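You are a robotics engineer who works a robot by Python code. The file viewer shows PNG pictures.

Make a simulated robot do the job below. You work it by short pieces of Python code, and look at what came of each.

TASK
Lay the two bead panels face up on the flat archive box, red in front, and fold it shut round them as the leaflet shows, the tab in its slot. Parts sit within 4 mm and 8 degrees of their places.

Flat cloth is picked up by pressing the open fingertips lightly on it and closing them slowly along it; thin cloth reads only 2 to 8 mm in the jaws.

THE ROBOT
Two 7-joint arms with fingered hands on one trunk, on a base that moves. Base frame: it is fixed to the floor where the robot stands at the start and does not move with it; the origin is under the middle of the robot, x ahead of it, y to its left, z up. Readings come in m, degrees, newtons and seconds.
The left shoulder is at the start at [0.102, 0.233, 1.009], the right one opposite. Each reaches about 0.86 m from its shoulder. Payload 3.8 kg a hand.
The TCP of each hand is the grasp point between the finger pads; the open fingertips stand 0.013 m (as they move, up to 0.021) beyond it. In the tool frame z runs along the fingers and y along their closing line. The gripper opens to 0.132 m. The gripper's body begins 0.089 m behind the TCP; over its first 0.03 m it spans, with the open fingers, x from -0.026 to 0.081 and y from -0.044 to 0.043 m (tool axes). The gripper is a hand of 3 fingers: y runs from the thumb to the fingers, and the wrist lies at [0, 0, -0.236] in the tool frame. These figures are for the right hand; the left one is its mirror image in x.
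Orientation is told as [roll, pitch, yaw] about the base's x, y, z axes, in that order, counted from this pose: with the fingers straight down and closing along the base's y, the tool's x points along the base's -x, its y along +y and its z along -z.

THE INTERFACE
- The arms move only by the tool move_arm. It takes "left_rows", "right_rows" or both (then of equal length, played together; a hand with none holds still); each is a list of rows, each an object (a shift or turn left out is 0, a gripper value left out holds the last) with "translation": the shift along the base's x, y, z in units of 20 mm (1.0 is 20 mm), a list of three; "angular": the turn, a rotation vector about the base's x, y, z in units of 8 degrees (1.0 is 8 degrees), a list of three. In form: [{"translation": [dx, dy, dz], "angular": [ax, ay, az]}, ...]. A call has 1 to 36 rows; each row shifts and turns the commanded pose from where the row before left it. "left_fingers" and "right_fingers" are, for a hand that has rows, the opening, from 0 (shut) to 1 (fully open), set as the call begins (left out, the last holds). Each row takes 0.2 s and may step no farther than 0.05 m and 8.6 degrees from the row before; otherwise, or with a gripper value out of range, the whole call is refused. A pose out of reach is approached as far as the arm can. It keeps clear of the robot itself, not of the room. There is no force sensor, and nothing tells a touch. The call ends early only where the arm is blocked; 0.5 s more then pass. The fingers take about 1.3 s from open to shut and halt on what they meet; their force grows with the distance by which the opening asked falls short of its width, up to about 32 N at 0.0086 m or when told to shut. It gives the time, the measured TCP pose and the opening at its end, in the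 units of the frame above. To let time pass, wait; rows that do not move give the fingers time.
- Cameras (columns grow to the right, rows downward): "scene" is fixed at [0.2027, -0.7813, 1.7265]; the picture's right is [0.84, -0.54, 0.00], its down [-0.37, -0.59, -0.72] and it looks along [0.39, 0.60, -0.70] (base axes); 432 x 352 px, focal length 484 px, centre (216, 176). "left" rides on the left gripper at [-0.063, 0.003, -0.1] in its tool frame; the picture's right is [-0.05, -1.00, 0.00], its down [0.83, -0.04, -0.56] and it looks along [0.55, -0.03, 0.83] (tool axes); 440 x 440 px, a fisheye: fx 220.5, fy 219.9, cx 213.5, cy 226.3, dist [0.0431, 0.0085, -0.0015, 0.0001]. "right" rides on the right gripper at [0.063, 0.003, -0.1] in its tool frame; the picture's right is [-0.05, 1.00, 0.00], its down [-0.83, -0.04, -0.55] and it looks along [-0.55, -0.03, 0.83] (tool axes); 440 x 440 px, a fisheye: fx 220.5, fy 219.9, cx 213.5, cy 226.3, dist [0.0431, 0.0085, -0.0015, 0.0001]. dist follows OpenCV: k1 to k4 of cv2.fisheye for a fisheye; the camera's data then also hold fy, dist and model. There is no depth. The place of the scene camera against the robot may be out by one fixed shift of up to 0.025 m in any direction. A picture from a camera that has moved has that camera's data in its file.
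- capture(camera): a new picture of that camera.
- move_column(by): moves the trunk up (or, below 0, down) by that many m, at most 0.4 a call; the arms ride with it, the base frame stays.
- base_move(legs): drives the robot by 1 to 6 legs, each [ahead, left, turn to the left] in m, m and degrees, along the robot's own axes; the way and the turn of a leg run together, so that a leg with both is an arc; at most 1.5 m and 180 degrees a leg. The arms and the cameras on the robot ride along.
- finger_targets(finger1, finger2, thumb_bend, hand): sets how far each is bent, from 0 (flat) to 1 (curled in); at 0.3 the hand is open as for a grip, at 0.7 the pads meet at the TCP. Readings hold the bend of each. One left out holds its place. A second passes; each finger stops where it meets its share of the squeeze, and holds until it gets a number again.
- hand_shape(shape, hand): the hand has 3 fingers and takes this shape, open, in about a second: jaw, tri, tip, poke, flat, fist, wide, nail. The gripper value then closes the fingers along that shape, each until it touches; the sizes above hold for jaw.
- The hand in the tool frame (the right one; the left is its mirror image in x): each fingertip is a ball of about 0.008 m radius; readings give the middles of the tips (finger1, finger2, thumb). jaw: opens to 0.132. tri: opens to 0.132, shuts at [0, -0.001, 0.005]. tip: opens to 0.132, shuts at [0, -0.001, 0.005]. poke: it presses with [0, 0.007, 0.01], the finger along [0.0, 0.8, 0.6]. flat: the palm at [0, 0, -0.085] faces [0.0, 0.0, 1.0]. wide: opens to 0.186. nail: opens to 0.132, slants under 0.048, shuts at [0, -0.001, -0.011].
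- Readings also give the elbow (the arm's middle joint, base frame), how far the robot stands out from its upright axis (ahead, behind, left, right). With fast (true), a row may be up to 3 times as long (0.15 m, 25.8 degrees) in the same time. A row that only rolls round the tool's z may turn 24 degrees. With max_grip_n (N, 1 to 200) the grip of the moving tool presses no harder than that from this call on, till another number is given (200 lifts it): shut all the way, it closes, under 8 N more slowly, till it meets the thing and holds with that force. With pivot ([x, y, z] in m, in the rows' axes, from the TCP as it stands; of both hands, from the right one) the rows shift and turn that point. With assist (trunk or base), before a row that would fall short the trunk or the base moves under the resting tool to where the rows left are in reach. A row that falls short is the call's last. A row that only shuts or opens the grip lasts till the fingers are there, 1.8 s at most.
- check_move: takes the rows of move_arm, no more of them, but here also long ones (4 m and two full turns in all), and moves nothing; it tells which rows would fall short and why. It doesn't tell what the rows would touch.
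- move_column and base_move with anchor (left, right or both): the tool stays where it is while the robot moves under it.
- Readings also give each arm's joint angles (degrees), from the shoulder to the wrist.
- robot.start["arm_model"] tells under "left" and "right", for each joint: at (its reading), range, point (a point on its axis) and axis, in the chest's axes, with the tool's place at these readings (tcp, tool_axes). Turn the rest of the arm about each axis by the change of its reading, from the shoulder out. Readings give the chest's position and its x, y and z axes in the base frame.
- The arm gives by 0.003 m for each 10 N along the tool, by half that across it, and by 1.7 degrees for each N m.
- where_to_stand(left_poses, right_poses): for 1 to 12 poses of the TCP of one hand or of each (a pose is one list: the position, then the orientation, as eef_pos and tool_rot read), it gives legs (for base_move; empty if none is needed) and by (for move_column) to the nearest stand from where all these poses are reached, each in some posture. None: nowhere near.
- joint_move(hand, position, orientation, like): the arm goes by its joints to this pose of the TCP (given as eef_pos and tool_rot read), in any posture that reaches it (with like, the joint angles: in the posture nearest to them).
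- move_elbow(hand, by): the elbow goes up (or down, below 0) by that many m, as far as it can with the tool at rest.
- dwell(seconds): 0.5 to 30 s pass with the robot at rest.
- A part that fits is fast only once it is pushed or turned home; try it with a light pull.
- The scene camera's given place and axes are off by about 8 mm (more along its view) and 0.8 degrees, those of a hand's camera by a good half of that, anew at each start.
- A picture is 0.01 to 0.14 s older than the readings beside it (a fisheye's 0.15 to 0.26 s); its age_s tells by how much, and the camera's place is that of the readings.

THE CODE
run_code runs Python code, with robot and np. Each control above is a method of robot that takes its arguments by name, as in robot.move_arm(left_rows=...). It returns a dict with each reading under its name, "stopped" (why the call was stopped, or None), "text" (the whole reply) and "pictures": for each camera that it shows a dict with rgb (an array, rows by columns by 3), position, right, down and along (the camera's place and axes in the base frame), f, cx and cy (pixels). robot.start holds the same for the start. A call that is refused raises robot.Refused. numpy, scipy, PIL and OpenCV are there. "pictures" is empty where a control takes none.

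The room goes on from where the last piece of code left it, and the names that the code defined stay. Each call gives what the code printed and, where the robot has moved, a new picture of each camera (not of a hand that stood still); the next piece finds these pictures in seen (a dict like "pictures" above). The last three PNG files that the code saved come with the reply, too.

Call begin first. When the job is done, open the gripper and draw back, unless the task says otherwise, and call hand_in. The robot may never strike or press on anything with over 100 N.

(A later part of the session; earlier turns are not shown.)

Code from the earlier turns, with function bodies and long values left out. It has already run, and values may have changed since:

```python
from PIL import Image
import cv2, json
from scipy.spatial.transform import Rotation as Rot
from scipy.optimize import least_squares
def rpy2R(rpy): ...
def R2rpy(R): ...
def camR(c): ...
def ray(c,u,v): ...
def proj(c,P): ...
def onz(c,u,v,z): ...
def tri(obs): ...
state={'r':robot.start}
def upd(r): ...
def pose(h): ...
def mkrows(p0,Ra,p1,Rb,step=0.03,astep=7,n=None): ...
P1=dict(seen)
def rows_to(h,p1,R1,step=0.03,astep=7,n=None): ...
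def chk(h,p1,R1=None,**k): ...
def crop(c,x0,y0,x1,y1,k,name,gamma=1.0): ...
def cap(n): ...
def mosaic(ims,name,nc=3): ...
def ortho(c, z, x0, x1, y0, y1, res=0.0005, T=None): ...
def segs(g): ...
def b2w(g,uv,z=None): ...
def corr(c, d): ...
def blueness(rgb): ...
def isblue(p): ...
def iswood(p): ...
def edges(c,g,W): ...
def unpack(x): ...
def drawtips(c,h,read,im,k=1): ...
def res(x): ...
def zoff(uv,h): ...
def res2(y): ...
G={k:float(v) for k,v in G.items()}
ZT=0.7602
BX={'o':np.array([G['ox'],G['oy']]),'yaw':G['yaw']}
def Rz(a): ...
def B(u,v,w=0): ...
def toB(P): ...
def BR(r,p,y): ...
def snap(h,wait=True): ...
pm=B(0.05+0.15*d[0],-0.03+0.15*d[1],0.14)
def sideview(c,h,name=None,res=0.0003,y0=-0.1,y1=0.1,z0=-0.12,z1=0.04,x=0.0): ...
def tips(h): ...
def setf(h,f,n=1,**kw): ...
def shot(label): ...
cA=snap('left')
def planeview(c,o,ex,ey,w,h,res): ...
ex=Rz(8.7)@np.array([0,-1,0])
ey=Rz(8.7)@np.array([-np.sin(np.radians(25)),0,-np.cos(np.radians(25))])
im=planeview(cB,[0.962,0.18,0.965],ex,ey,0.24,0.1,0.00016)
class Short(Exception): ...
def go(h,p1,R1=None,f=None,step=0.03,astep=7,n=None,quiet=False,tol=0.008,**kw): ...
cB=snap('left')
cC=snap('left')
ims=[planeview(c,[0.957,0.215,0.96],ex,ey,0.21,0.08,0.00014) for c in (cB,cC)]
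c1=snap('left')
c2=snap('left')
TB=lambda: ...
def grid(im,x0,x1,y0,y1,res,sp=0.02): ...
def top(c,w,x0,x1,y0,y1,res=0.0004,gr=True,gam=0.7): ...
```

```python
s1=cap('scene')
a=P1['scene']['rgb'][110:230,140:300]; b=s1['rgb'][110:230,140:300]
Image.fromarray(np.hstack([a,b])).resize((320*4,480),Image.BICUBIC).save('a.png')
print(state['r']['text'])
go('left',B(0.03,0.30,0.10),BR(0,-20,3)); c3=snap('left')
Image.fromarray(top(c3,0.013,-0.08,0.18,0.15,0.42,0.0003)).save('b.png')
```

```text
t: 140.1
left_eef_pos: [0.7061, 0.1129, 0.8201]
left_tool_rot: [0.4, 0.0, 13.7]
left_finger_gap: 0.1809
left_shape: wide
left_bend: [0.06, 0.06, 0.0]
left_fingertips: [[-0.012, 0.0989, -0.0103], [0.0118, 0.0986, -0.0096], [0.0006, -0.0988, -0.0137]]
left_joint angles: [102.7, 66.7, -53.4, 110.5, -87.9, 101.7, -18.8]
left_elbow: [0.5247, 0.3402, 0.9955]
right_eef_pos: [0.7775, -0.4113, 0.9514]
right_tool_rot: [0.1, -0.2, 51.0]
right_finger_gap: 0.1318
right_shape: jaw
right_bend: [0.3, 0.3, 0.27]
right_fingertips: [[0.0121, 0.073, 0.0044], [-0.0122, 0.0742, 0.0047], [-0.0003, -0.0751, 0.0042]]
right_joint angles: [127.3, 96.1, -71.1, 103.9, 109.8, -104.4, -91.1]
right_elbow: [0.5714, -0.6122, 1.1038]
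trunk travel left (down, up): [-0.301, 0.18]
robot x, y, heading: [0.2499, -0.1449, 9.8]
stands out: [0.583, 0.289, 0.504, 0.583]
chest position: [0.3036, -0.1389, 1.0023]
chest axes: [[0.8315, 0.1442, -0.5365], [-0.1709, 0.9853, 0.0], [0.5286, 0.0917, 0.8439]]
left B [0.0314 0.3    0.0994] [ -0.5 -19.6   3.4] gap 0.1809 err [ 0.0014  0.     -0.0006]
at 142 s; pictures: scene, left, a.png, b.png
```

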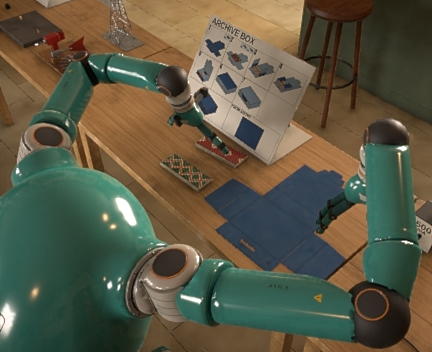

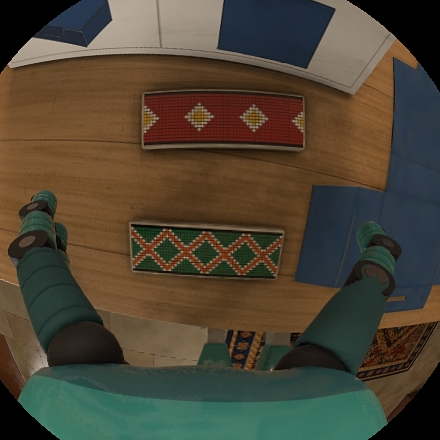

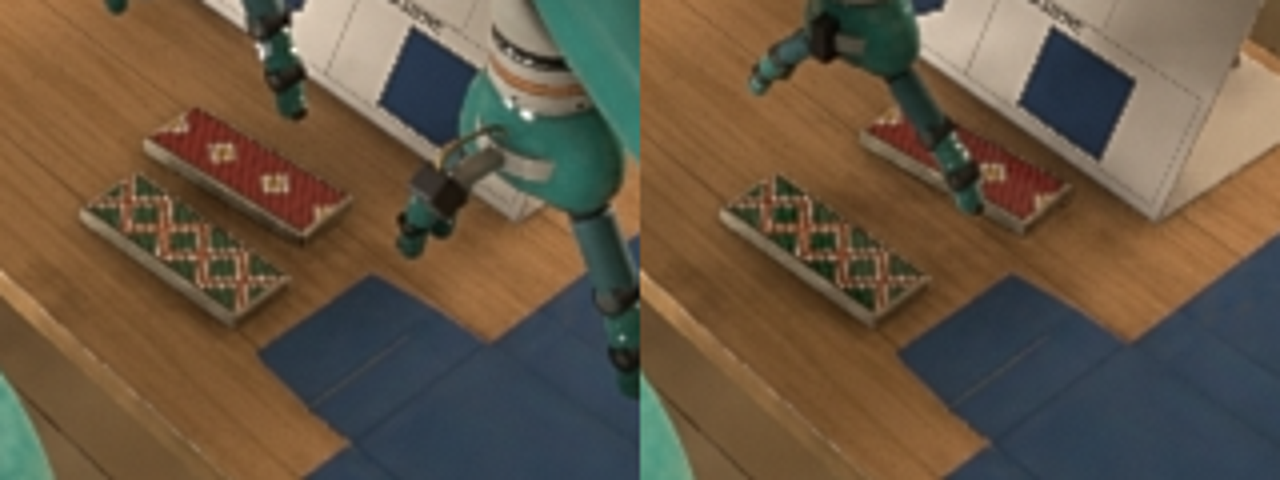

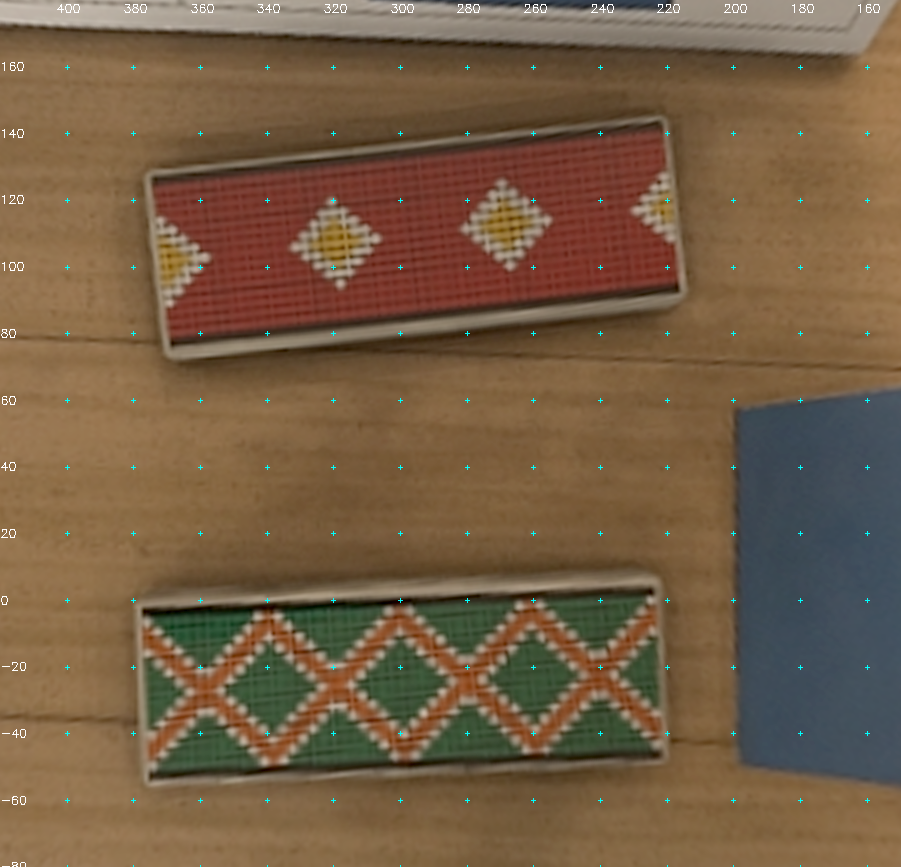

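```python
def raw(h,dp=(0,0,0),rv=(0,0,0),n=1,**kw):
    rows=[{'translation':(np.array(dp,float)/n/0.02).tolist(),'angular':(np.array(rv,float)/n/8).tolist()}]*n
    return upd(robot.move_arm(**{h+'_rows':rows},**kw))
acc=np.zeros(3); L_=[]
for dp in [(0,0,-0.002),(0,0,-0.002),(0,0,-0.002),(-0.02,0,0),(0,0.0,-0.01),(0,0.003,0),(0,-0.003,0),(-0.02,0,0),(0,0,0),(0,0,-0.0005),(0,0,-0.0005),(0,0,-0.01)]:
    r=raw('left',dp); acc+=dp; L_.append(np.r_[(np.array(r['left_eef_pos'])-acc)*1000,r['left_tool_rot'],r['t']])
L_=np.array(L_); print(L_.round(1)); print(L_.std(0))
```

```text
[[712.3 104.3 859.3  -0.3 -19.8  14.3 142.1]
 [712.3 103.9 859.4  -0.4 -19.7  14.3 142.6]
 [712.2 104.  859.7  -0.4 -19.7  14.3 143.1]
 [712.1 103.4 858.5  -0.4 -19.7  14.3 143.9]
 [711.4 103.1 859.2  -0.3 -19.7  14.3 144.4]
 [712.3 103.7 859.4  -0.3 -19.7  14.3 144.9]
 [712.6 102.5 858.2  -0.4 -19.7  14.3 145.5]
 [712.6 104.7 860.   -0.3 -19.9  14.2 146.2]
 [712.6 104.5 859.8  -0.3 -19.8  14.2 146.4]
 [712.7 104.5 860.1  -0.4 -19.8  14.3 146.7]
 [712.  102.8 858.8  -0.3 -19.7  14.3 147.3]
 [712.6 102.4 858.3  -0.3 -19.8  14.3 148. ]]
[0.3499 0.7708 0.6193 0.0493 0.0645 0.0373 1.8278]
at 148 s; pictures: scene, left
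```

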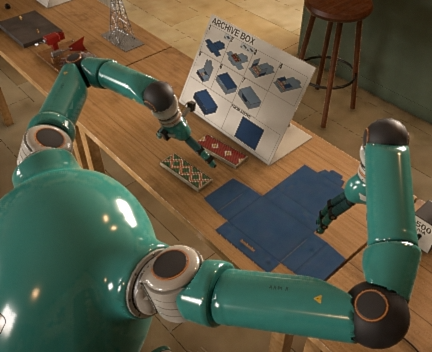

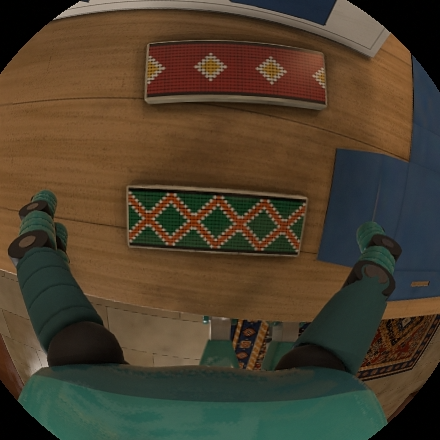

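```python
CMD={h:pose(h) for h in ('left','right')}
CMD['left']=(L_[:,:3].mean(0)/1000+acc,rpy2R(L_[:,3:6].mean(0)))
def build(h,wps,step=0.03,astep=7):
    p,R=CMD[h]; rows=[]
    for w in wps:
        p1,R1=w[0],w[1]; n=w[2] if len(w)>2 else None
        if R1 is None: R1=R
        if p1 is None: p1=p
        rows+=mkrows(p,R,p1,R1,step,astep,n); p,R=np.array(p1,float),R1
    return rows,(p,R)
def rep(h):
    p,R=pose(h); pc,Rc=CMD[h]
    print(h,'B',(toB(p)*1000).round(1),R2rpy(Rz(-BX['yaw'])@R).round(1),'gap',state['r'][h+'_finger_gap'],'err',((p-pc)@Rz(BX['yaw'])*1000).round(1),(Rot.from_matrix(R@Rc.T).as_rotvec(degrees=True)@Rz(BX['yaw'])).round(1))
def path(plan,step=0.03,astep=7,f=None,free=True,tol=0.008,quiet=False,check=True,**kw):
    a={};ends={}
    for h,wps in plan.items(): a[h+'_rows'],ends[h]=build(h,wps,step,astep)
    n=max(len(v) for v in a.values())
    for k in a: a[k]=a[k]+[{}]*(n-len(a[k]))
    assert n<=36,n
    if check:
        t=robot.check_move(**a)['text']
        if 'every row is in reach' not in t: raise Short(t)
    if f:
        for h,v in f.items(): a[h+'_fingers']=v
    r=upd(robot.move_arm(**a,**kw))
    bad=bool(r['stopped'])
    for h in plan:
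        CMD[h]=ends[h]
        if not quiet: rep(h)
        p,R=pose(h); e=p-CMD[h][0]
        if r['stopped'] or np.linalg.norm(e)>tol: bad=True; CMD[h]=(p,R)
        elif free:
            rv=Rot.from_matrix(R@CMD[h][1].T).as_rotvec()
            CMD[h]=(CMD[h][0]+0.35*e,Rot.from_rotvec(0.35*rv).as_matrix()@CMD[h][1])
    if bad: raise Short(r['text'])
    return r
def mv(h,p=None,R=None,f=None,n=None,**kw):
    return path({h:[(p,R,n)]},f=None if f is None else {h:f},**kw)
def rel(h,du=0,dv=0,dw=0,**kw):
    return mv(h,CMD[h][0]+Rz(BX['yaw'])@np.array([du,dv,dw]),**kw)
def tipsB(h):
    p,R=pose(h); return toB(p+tips(h)@R.T)
mv('left',B(-0.0245,0.299,0.04),BR(0,0,2.5),f=0.95)
mv('left',B(-0.0245,0.299,0.007),BR(0,0,2.5),step=0.012)
mv('left',B(-0.0245,0.299,0.0065),BR(0,0,2.5))
c=snap('left'); print(tipsB('left')*1000)
im=top(c,0.013,-0.07,0.03,0.18,0.42,0.0002); Image.fromarray(im).save('a.png')
```

```text
left B [-25.8 299.   39.2] [0.1 0.  2.4] gap 0.1778 err [-1.3  0.  -0.8] [ 0.1  0.  -0.1]
left B [-24.9 298.3   6.1] [ 0.1 -0.1  2.4] gap 0.1778 err [-0.4 -0.7 -0.9] [ 0.1 -0.1 -0.1]
left B [-25.  301.5   6.3] [ 0.1 -0.1  2.4] gap 0.1778 err [-0.5  2.5 -0.2] [ 0.1 -0.1 -0.1]
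[[-16.968  399.2825  14.7909]
 [-41.436  397.9583  15.8476]
 [-20.9752 205.1395  18.4315]]
at 151 s; pictures: scene, left, a.png
```

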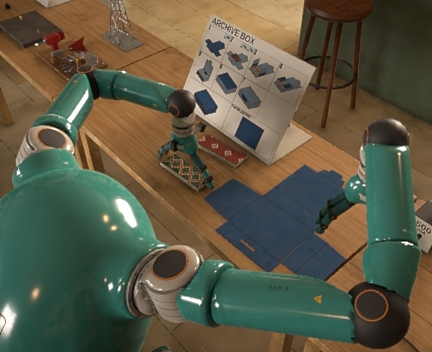

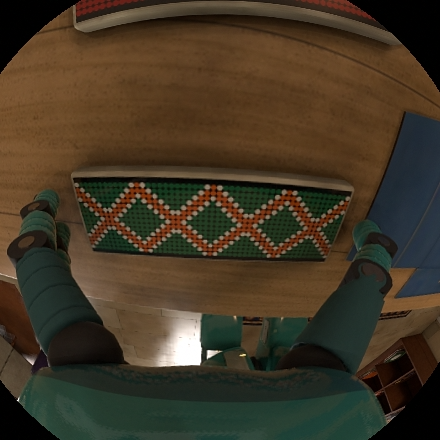

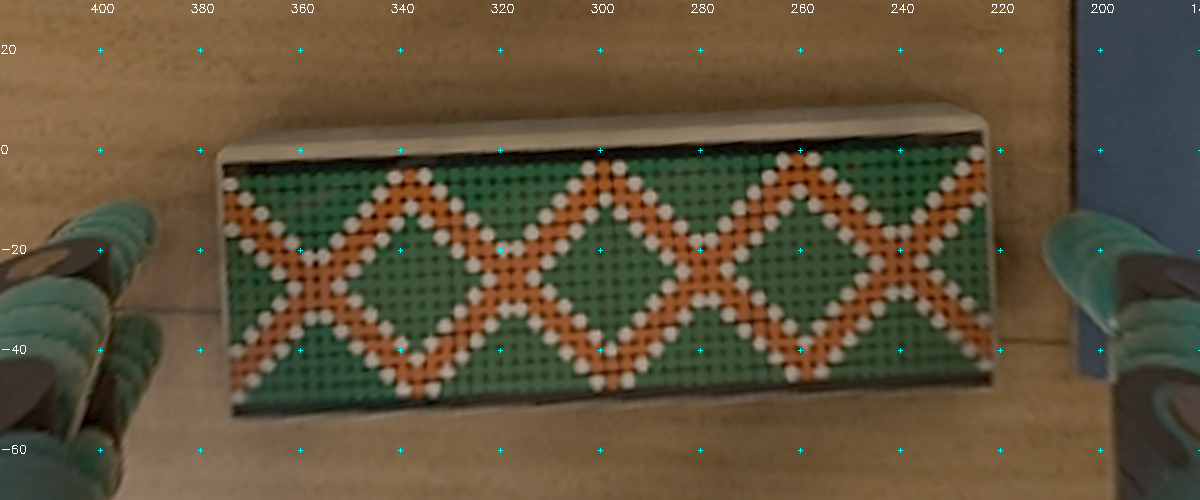

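```python
setf('left',0.7,max_grip_n=10); upd(robot.dwell(seconds=0.5)); rep('left'); print(tipsB('left')*1000)
c=snap('left')
rel('left',dw=0.02,step=0.008); print(tipsB('left')*1000)
c2=snap('left')
mosaic([c['rgb'],c2['rgb']],'a.png',2)
```

```text
left B [-23.  299.1   7.2] [-0.1 -0.2  2.3] gap 0.1576 err [ 1.7 -0.8  0.8] [-0.1 -0.2 -0.2]
[[-14.1501 385.4085   8.993 ]
 [-38.6118 383.9297   9.3083]
 [-19.6137 211.6547  11.2523]]
left B [-24.7 298.7  26.6] [-0.1 -0.3  2.3] gap 0.1575 err [-0.  -1.2  0.2] [-0.1 -0.3 -0.2]
[[-15.8568 385.0238  28.4145]
 [-40.319  383.545   28.687 ]
 [-21.3243 211.2699  30.6521]]
at 155 s; pictures: scene, left, a.png
```

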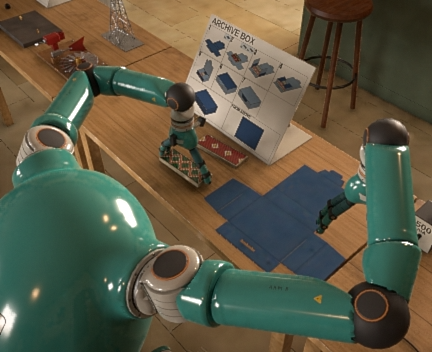

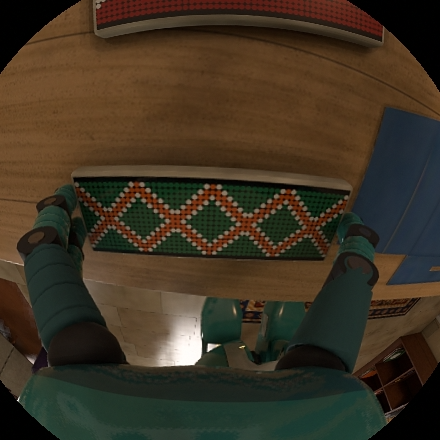

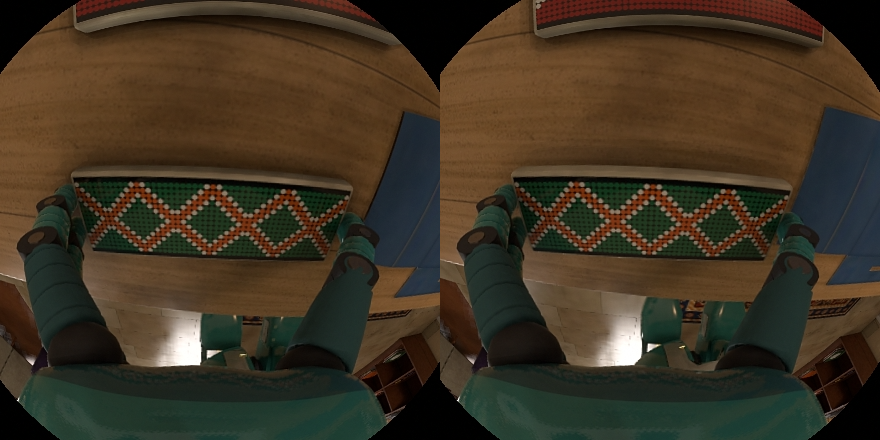

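```python
path({'left':[(B(-0.02,0.28,0.05),BR(0,0,2)),(B(0.031,0.0,0.05),BR(0,0,0)),(B(0.031,0.0,0.014),BR(0,0,0))]},step=0.025)
c=snap('left')
def outline(im,x0,x1,y0,y1,res,col=(255,255,0),g=None):
    im=np.ascontiguousarray(im); f=lambda p:(int(round((y1-p[1])/res)),int(round((x1-p[0])/res)))
    sg=list(segs(G))+[((u,-0.0885),(u,0.0885)) for u in (-0.0648,0.066,0.1132)]+[((-0.0645,v),(0.0645,v)) for v in (-0.0885,0.0885,-0.1315,0.1315)]
    for p,q in sg:
        p=np.array(p);q=np.array(q); n=max(2,int(np.linalg.norm(q-p)/0.004))
        for t in np.linspace(0,1,n): cv2.circle(im,f(p+(q-p)*t),1,col,-1)
    return im
e=(-0.12,0.13,-0.2,0.2,0.0003)
Image.fromarray(outline(top(c,0.0012,*e,gr=False),*e)).save('a.png')
Image.fromarray(top(c,toB(pose('left')[0])[2]+0.005,-0.02,0.08,-0.12,0.12,0.0002)).save('b.png')
```

```text
left B [30.3 -0.7 13.8] [-0.1  0.1 -0.2] gap 0.158 err [-0.7 -0.7 -0.2] [-0.1  0.1 -0.2]
at 159 s; pictures: scene, left, a.png, b.png
```

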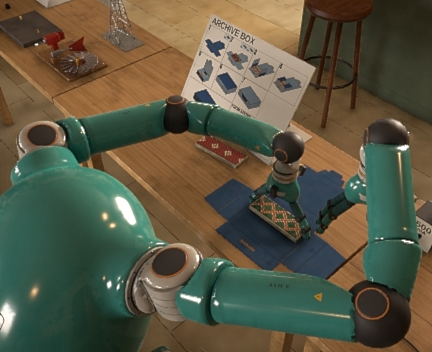

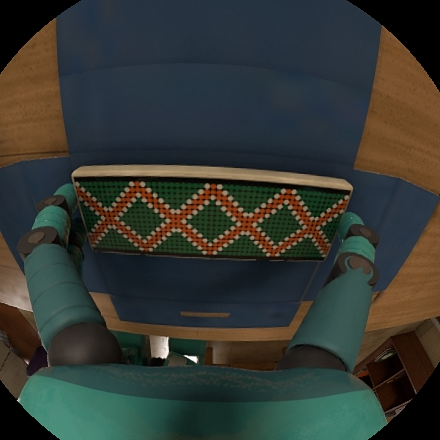

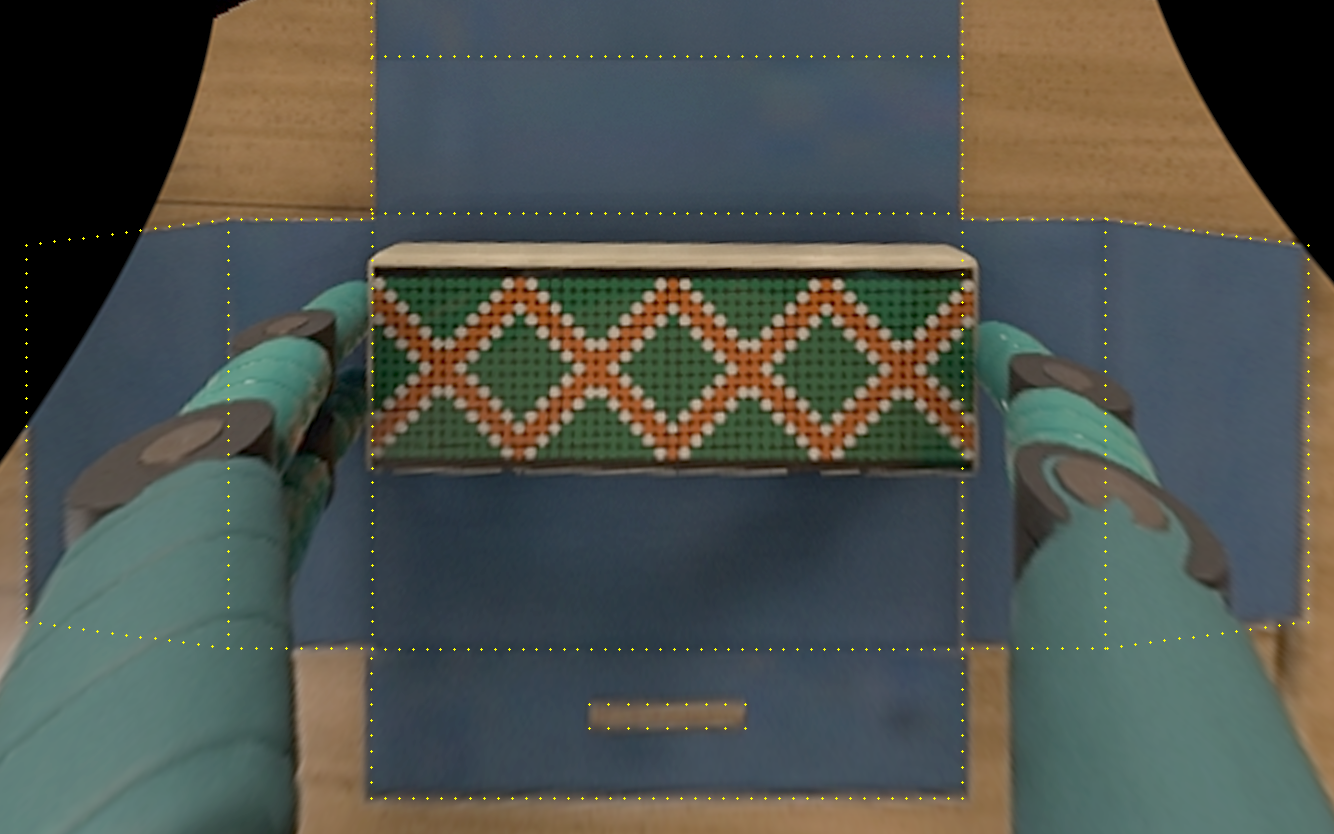

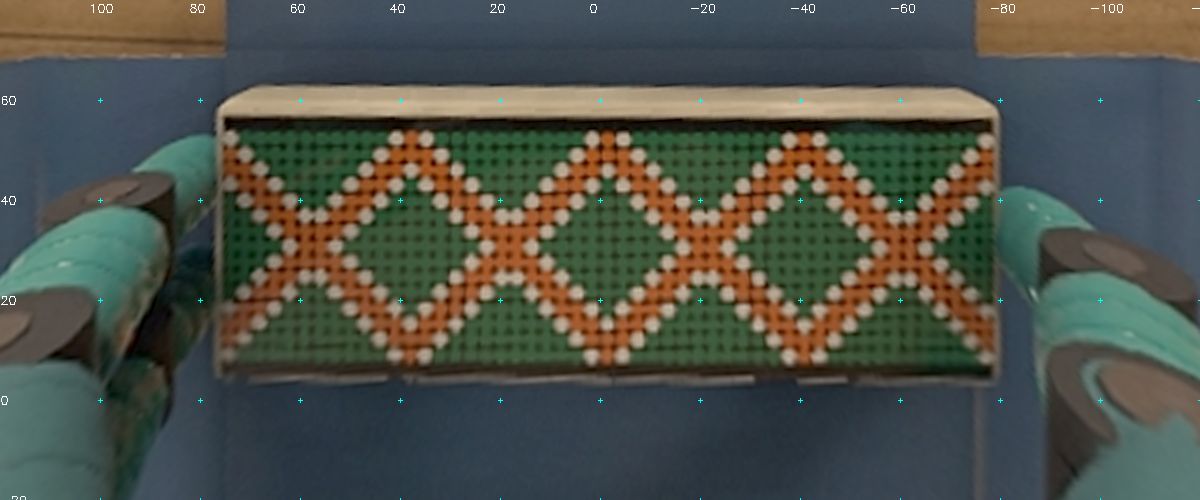

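```python
rel('left',0.0008,0.0012,-0.003)
rel('left',0,0,-0.0032,free=False)
c=snap('left'); print(tipsB('left')*1000)
setf('left',0.95); rep('left')
c2=snap('left')
mv('left',B(0.02,0,0.06),BR(0,-10,0),step=0.015)
mv('left',B(0.0,0,0.09),BR(0,-25,0))
c3=snap('left')
e=(-0.12,0.13,-0.2,0.2,0.0003)
Image.fromarray(outline(top(c3,0.0012,*e,gr=False),*e)).save('a.png')
Image.fromarray(np.vstack([top(k,0.0135,-0.02,0.08,-0.12,0.12,0.0002) for k in (c2,c3)])).save('b.png')
```

```text
left B [32.8  0.2 11.7] [-0.3  0.  -0.3] gap 0.158 err [ 1.2 -0.7  0.8] [-0.3 -0.  -0.2]
left B [33.9  0.6  8.8] [-0.2  0.  -0.1] gap 0.1581 err [ 1.9 -0.1  0.8] [-0.1 -0.   0. ]
[[ 46.3655  86.5119  10.3001]
 [ 22.0668  86.9029  11.0991]
 [ 33.3361 -86.8339  12.9054]]
left B [32.7  1.7  8.1] [-0.3  0.  -0.2] gap 0.1775 err [0.7 1.  0.1] [-0.2 -0.  -0.1]
left B [20.4 -0.  62.6] [ -0.  -10.    0.1] gap 0.1776 err [ 0.4 -0.   2.6] [-0.  -0.   0.1]
left B [ 0.5  1.1 90.1] [  0.2 -25.1  -0.1] gap 0.1776 err [0.5 1.1 0.1] [ 0.2 -0.1 -0. ]
at 165 s; pictures: scene, left, a.png, b.png
```

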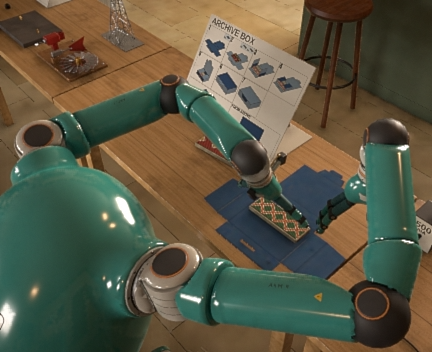

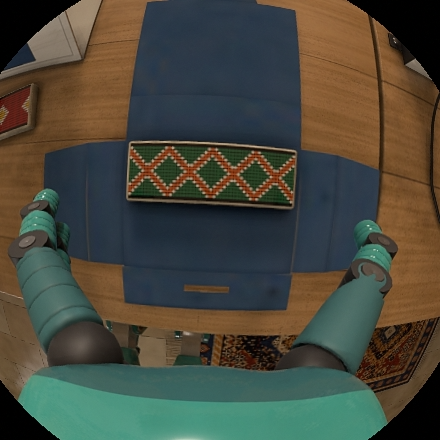

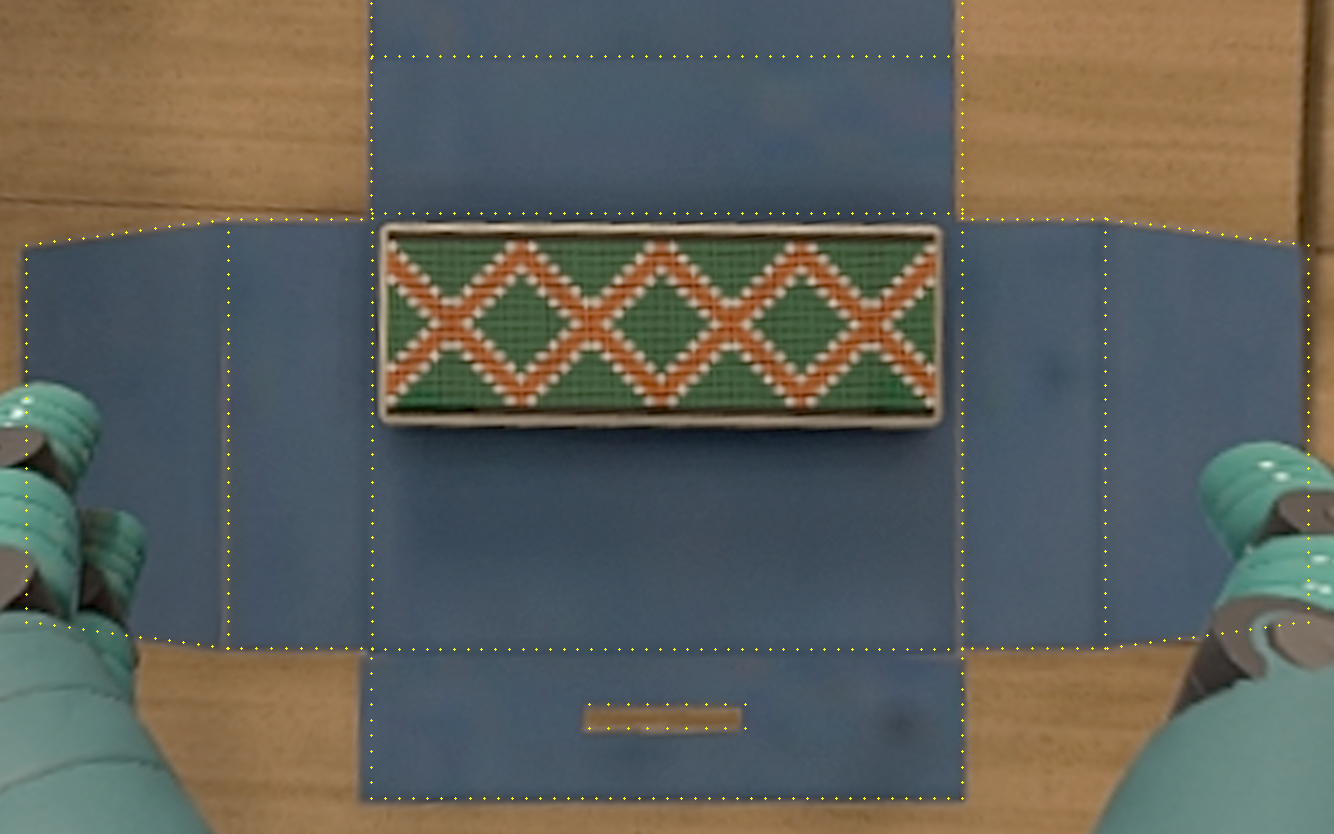

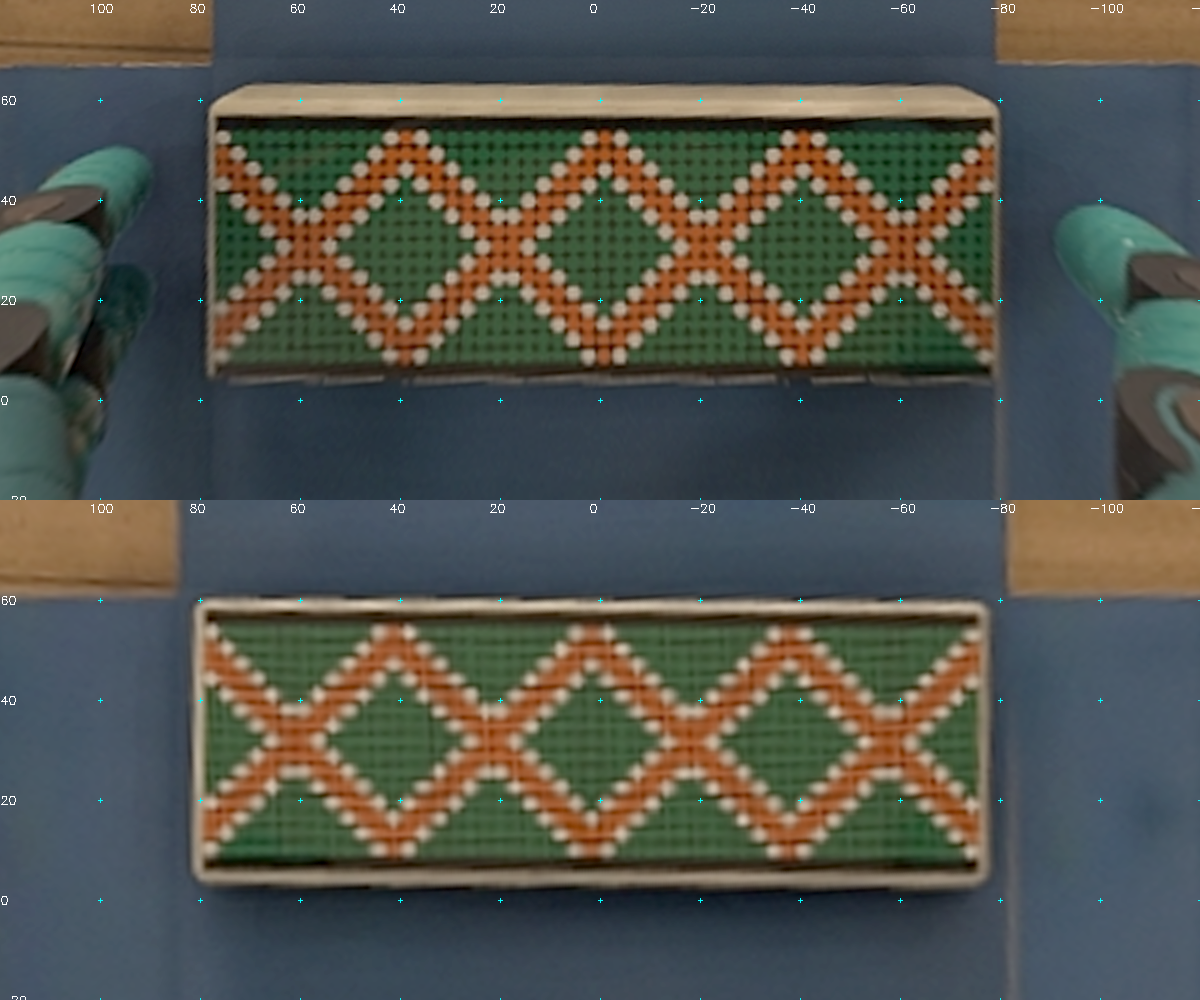

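```python
path({'left':[(B(0.06,0.2,0.10),BR(0,-15,4)),(B(0.109,0.294,0.07),BR(0,0,6))]})
mv('left',B(0.109,0.294,0.035),BR(0,0,6),step=0.015)
c=snap('left')
Image.fromarray(top(c,0.0122,0.06,0.16,0.18,0.42,0.0002)).save('a.png')
```

```text
left B [108.7 293.8  69.4] [-0.3  0.3  6. ] gap 0.1776 err [-0.3 -0.2 -0.6] [-0.3  0.3 -0. ]
left B [109.9 295.   35.1] [ 0.2 -0.1  6. ] gap 0.1776 err [0.9 1.  0.1] [ 0.2 -0.1 -0. ]
at 169 s; pictures: scene, left, a.png
```

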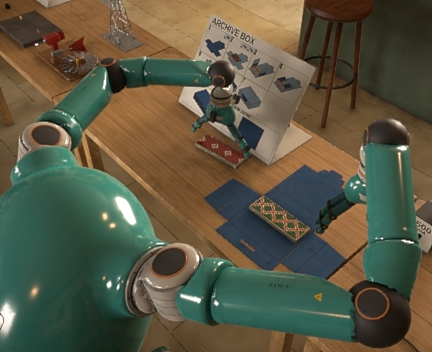

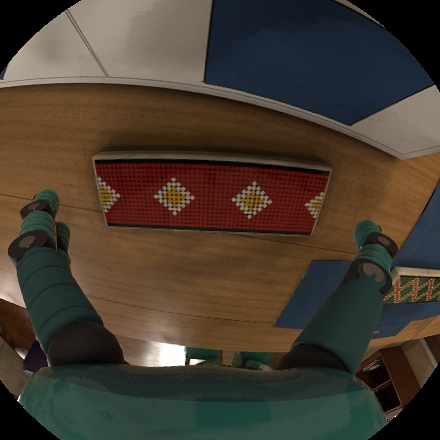

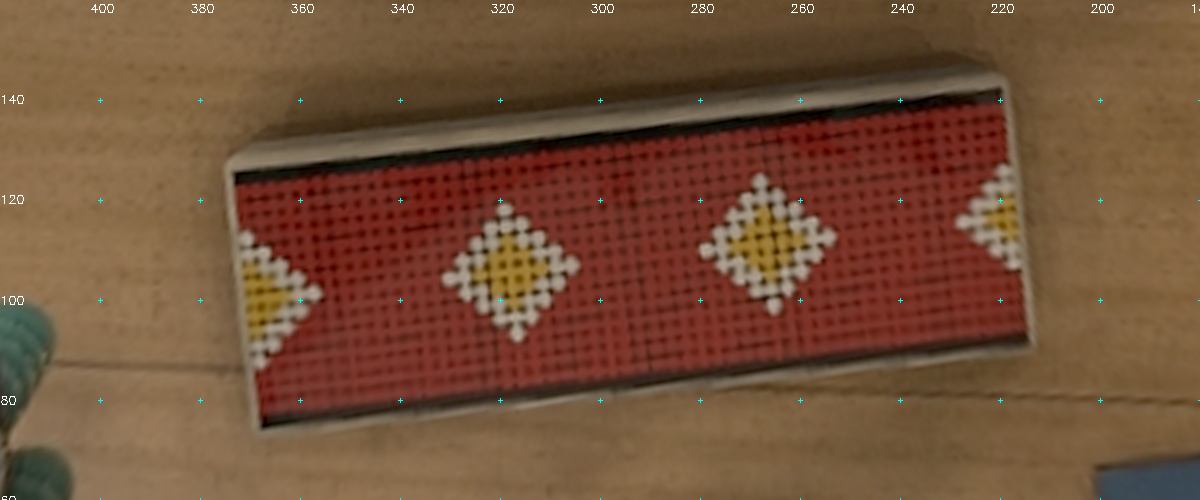

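```python
mv('left',B(0.109,0.294,0.0068),BR(0,0,6.2),step=0.01)
setf('left',0.7,max_grip_n=10); upd(robot.dwell(seconds=0.5)); rep('left'); print(tipsB('left')*1000)
assert state['r']['left_finger_gap']>0.15
rel('left',du=-0.003,dw=0.02,step=0.008)
c=snap('left')
path({'left':[(B(0.06,0.27,0.06),BR(0,0,4)),(B(-0.032,0.0,0.06),BR(0,0,0)),(B(-0.032,0.0,0.026),BR(0,0,0))]},step=0.025)
c=snap('left')
e=(-0.12,0.13,-0.2,0.2,0.0003)
Image.fromarray(outline(top(c,0.0012,*e,gr=False),*e)).save('a.png')
Image.fromarray(top(c,toB(pose('left')[0])[2]+0.0053,-0.08,0.02,-0.12,0.12,0.0002)).save('b.png')
```

```text
left B [109.8 293.1   6.4] [ 0.2 -0.1  6. ] gap 0.1776 err [ 0.8 -0.9 -0.4] [ 0.2 -0.1 -0.2]
left B [109.3 292.3   6.8] [ 0.2 -0.1  6. ] gap 0.1595 err [ 0.  -1.3  0.1] [ 0.1 -0.1 -0.1]
[[112.0206 378.5696   8.9189]
 [ 87.8094 376.425   10.4778]
 [118.2427 205.2654  10.5942]]
left B [105.3 293.8  26.4] [ 0.2 -0.1  6. ] gap 0.1592 err [-0.9  0.1 -0.3] [ 0.1 -0.1 -0.1]
left B [-32.5   0.6  25.1] [-0.1  0.2  0.3] gap 0.1575 err [-0.5  0.6 -0.9] [-0.1  0.2  0.3]
at 178 s; pictures: scene, left, a.png, b.png
```

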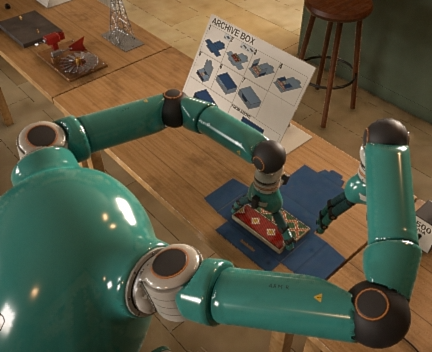

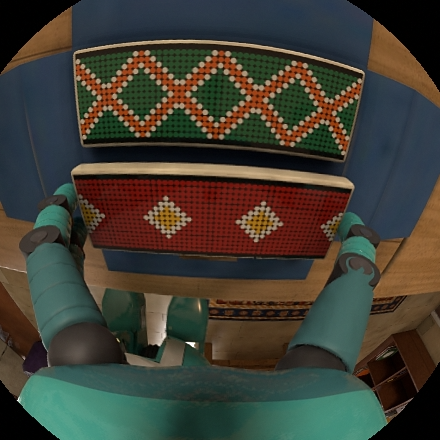

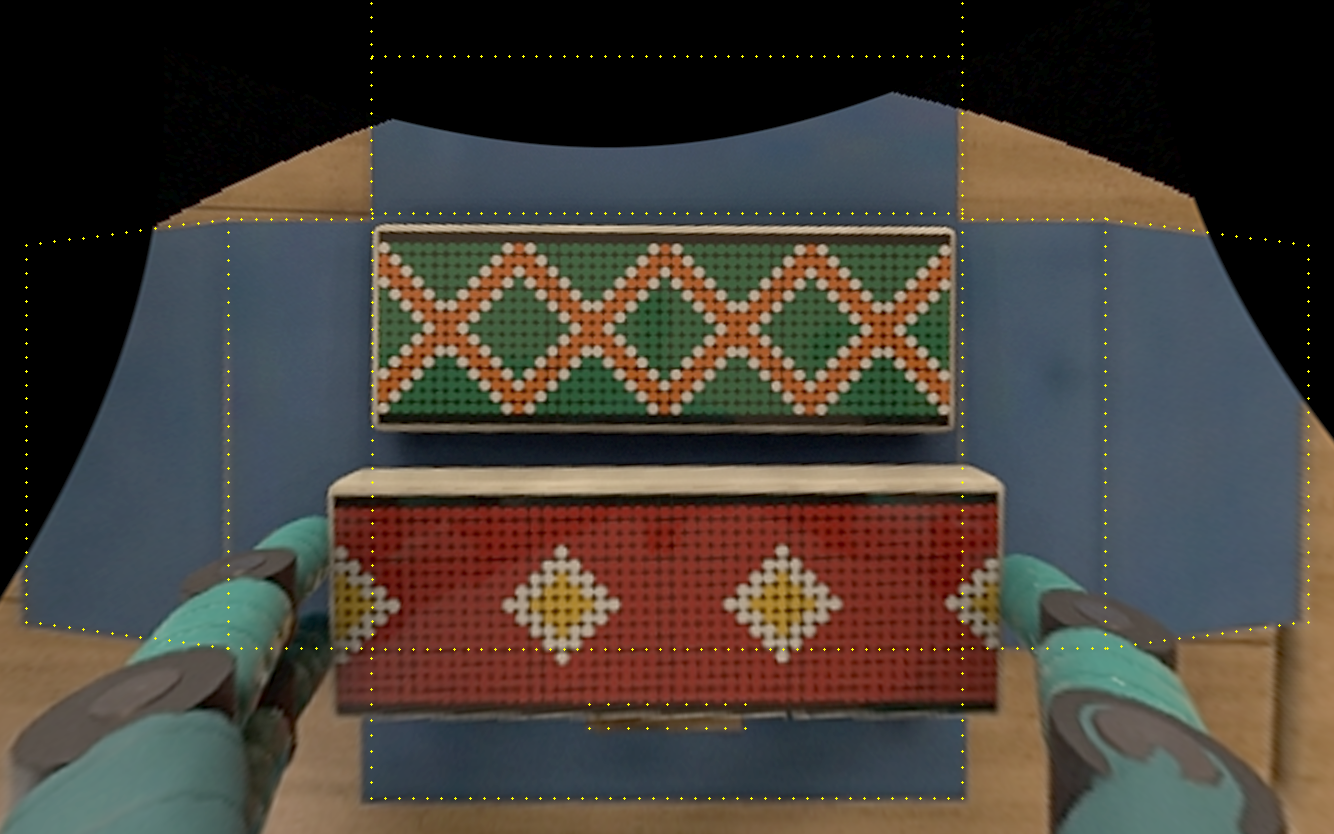

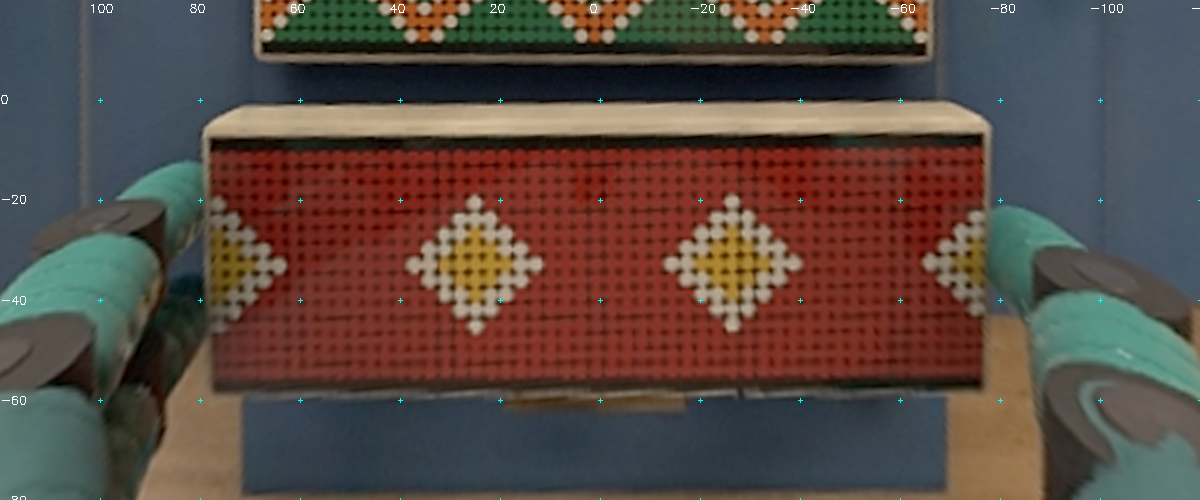

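```python
rel('left',0.0012,0.0007,-0.013,step=0.008)
c=snap('left')
mv('left',np.r_[CMD['left'][0][:2],ZT+0.0076],free=False)
setf('left',0.95); rep('left')
rel('left',dw=0.05,step=0.015)
mv('left',B(-0.02,0,0.09),BR(0,-25,0))
c3=snap('left')
def refine_cam(c,keep=None,W=(6,3),dof=6,zc=None):
    # small correction of this one picture's camera pose so that the flat outline fits
    gg=dict(G); gg['ox'],gg['oy']=BX['o']; gg['yaw']=BX['yaw']; gg['z']=ZT+0.001
    dd=np.zeros(6); sg=segs(gg)
    for w in W:
        ob=edges(corr(c,dd),gg,w)
        if keep is not None: ob=ob[np.isin(ob[:,0].astype(int)//2,keep)]
        s=sg[ob[:,0].astype(int)]; P=b2w(gg,s[:,0]+(s[:,1]-s[:,0])*ob[:,1:2])
        f=lambda d:np.r_[((proj(corr(c,d),P)-ob[:,2:4])*ob[:,4:6]).sum(1)/0.5,d/np.array([.002]*3+[.004]*3)]
        dd=least_squares(f,dd,x_scale=0.001,loss='soft_l1').x
    print('refine',len(ob),(dd*1000).round(1))
    return corr(c,dd)
cr=refine_cam(c3)
e=(-0.12,0.13,-0.2,0.2,0.0003)
Image.fromarray(outline(top(cr,0.0012,*e,gr=False),*e)).save('a.png')
Image.fromarray(top(cr,0.0135,-0.08,0.08,-0.12,0.12,0.0002)).save('b.png')
```

```text
left B [-31.5   1.   13.3] [-0.1  0.2  0.3] gap 0.1556 err [-0.5  0.1  0.6] [-0.1  0.1  0.2]
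left B [-30.3   0.7   9.6] [-0.1  0.1  0.3] gap 0.1556 err [ 0.8 -0.3  2. ] [-0.  -0.   0.1]
left B [-30.1   1.6   7.9] [-0.1  0.2  0.3] gap 0.1769 err [1.  0.6 0.3] [-0.   0.1  0.1]
left B [-31.9   1.1  57.8] [-0.2  0.2  0.3] gap 0.177 err [-0.7  0.1  0.2] [-0.1  0.1  0.1]
left B [-20.4   0.7  88.5] [ -0.2 -25.3   0.2] gap 0.177 err [-0.4  0.7 -1.5] [-0.2 -0.3  0.1]
refine 133 [ 0.6  3.   0.5 14.8  0.9  0.2]
at 184 s; pictures: scene, left, a.png, b.png
```

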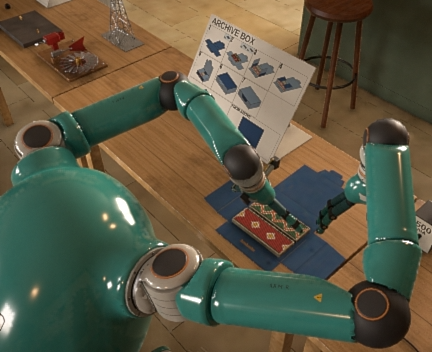

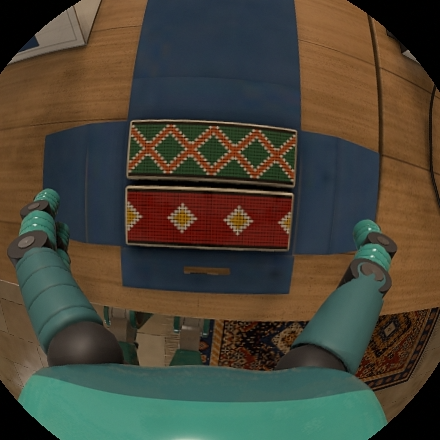

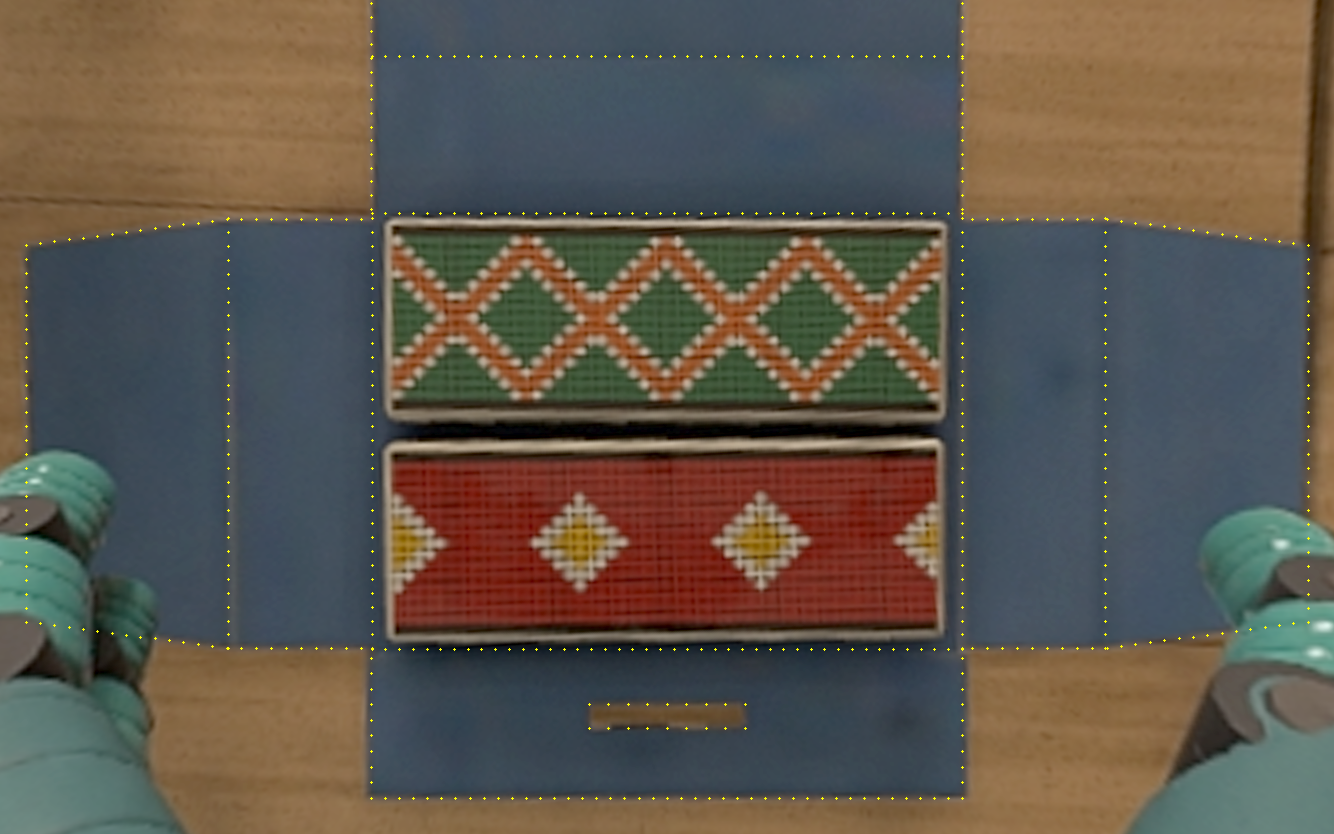

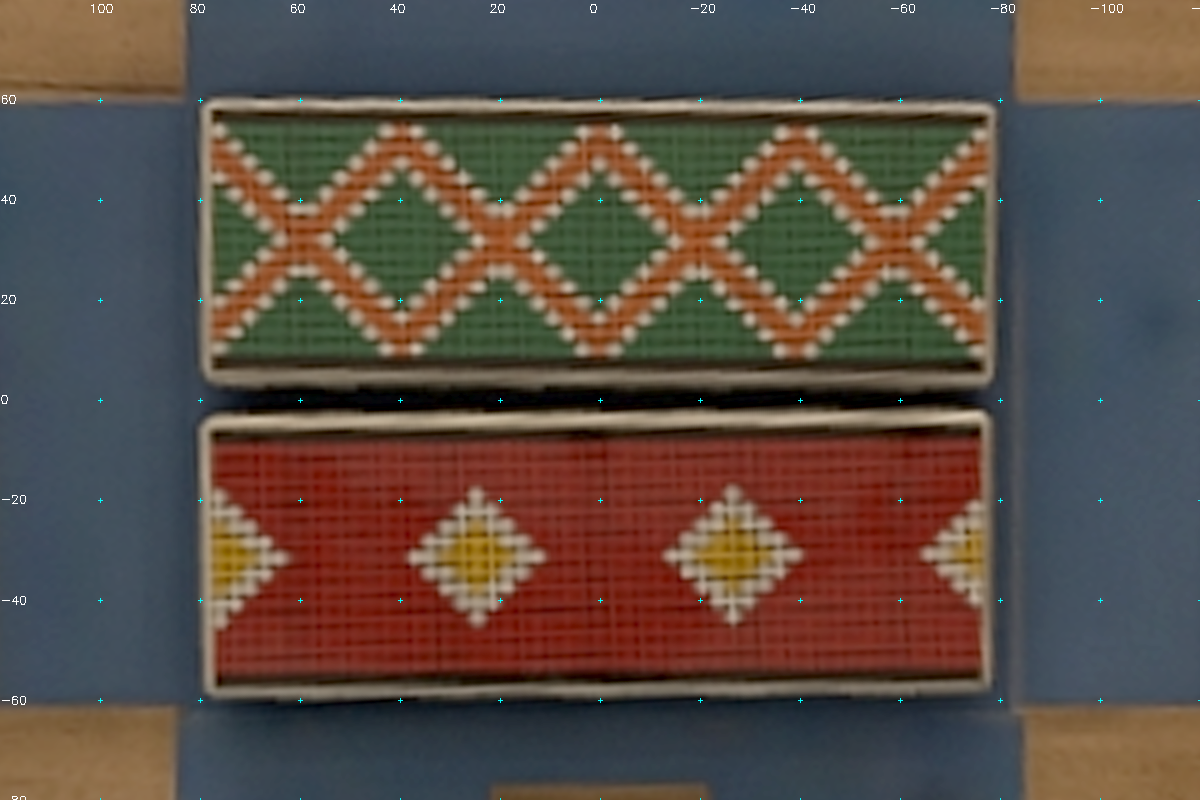

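```python
mv('left',B(0.0,0.15,0.15),BR(0,-60,-50))
upd(robot.hand_shape(shape='jaw',hand='left'))
mv('left',pm,BR(0,-85,-75))
mv('right',B(0.05,-0.03,0.19),BR(0,0,105),f=0.6)
p,R=pose('right'); T_=tips('right'); print(T_)
outs=[]
def camto(h,cpos,Rt,**k):
    off=np.array([-0.063 if h=='left' else 0.063,0.003,-0.1])
    return mv(h,cpos-Rt@off,Rt,**k)
Rl=BR(0,-90,-75)
for k in (1,2):
    tgt=p+R@(T_[k]+np.array([0,0.004*np.sign(T_[k][1]),0.006]))
    camto('left',tgt+R@np.array([-0.12,0,0]),Rl)
    camto('left',tgt+R@np.array([-0.06,0,0]),Rl,step=0.015)
    c=snap('left'); T_=tips('right'); print(T_,(c['position']-p)@R)
    y=round(T_[k][1],2)
    outs.append(sideview(c,'right',res=0.00008,y0=y-0.025,y1=y+0.025,z0=-0.03,z1=0.02,x=T_[k][0])[:620,:620])
    camto('left',tgt+R@np.array([-0.12,0,0]),Rl)
mosaic(outs,'a.png',2)
```

```text
left B [ -0.2 151.8 149.3] [  0.3 -59.9 -50.3] gap 0.177 err [-0.2  1.8 -0.7] [ 0.2 -0.1 -0. ]
left B [ 13.  114.7 139.4] [  0.4 -85.1 -75. ] gap 0.1313 err [ 1.8 -0.1 -0.6] [-0.1 -0.1  0.4]
right B [ 49.6 -28.8 189.6] [  0.1   0.3 104.8] gap 0.0777 err [-0.4  1.2 -0.4] [-0.3  0.  -0.2]
[[ 0.0123  0.0474  0.0057]
 [-0.0115  0.047   0.005 ]
 [ 0.0005 -0.0481  0.0043]]
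STOPPED: stopped in row 4 (left hand): the arm was blocked; the commanded pose is now the measured one
left B [ -0.8  52.6 128.4] [  8.7 -87.4 -83.8] gap 0.1313 err [ 9.5 64.7 13.4] [ 2.6  0.3 -0.1]
Traceback (most recent call last):
  File "code34", line 14, in <module>
    camto('left',tgt+R@np.array([-0.12,0,0]),Rl)
    ~~~~~^^^^^^^^^^^^^^^^^^^^^^^^^^^^^^^^^^^^^^^
  File "code34", line 10, in camto
    return mv(h,cpos-Rt@off,Rt,**k)
  File "code27", line 39, in mv
    return path({h:[(p,R,n)]},f=None if f is None else {h:f},**kw)
  File "code27", line 36, in path
    if bad: raise Short(r['text'])
            ^^^^^^^^^^^^^^^^^^^^^^
Short: t: 192.5
left_eef_pos: [0.7265, -0.1445, 0.8886]
left_tool_rot: [8.7, -87.4, -72.9]
left_finger_gap: 0.1313
left_shape: jaw
left_bend: [0.3, 0.3, 0.31]
left_fingertips: [[-0.0115, 0.0739, 0.006], [0.0121, 0.0735, 0.0055], [0.0004, -0.075, 0.0039]]
left_joint angles: [61.7, 42.0, -30.0, 125.1, -111.7, 31.1, -101.1]
left_elbow: [0.4617, 0.2865, 0.7731]
right_eef_pos: [0.7899, -0.215, 0.9513]
right_tool_rot: [0.2, 0.4, 116.2]
right_finger_gap: 0.0777
right_shape: jaw
right_bend: [0.46, 0.46, 0.47]
right_fingertips: [[0.0123, 0.0474, 0.0057], [-0.0115, 0.047, 0.005], [0.0005, -0.0481, 0.0043]]
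right_joint angles: [131.0, 65.4, -68.7, 95.0, 107.3, -104.9, -133.9]
right_elbow: [0.676, -0.4778, 1.1009]
left joints allow a turn about the tool's z of: [130.0, -300.0]
trunk travel left (down, up): [-0.298, 0.183]
robot x, y, heading: [0.2497, -0.1448, 9.9]
stands out: [0.597, 0.29, 0.467, 0.465]
chest position: [0.3033, -0.1393, 1.0009]
chest axes: [[0.8304, 0.1443, -0.5382], [-0.1711, 0.9853, 0.0002], [0.5303, 0.0919, 0.8428]]
stopped in row 4 (left hand): the arm was blocked; the commanded pose is now the measured one
at 193 s; pictures: scene, right, left
```

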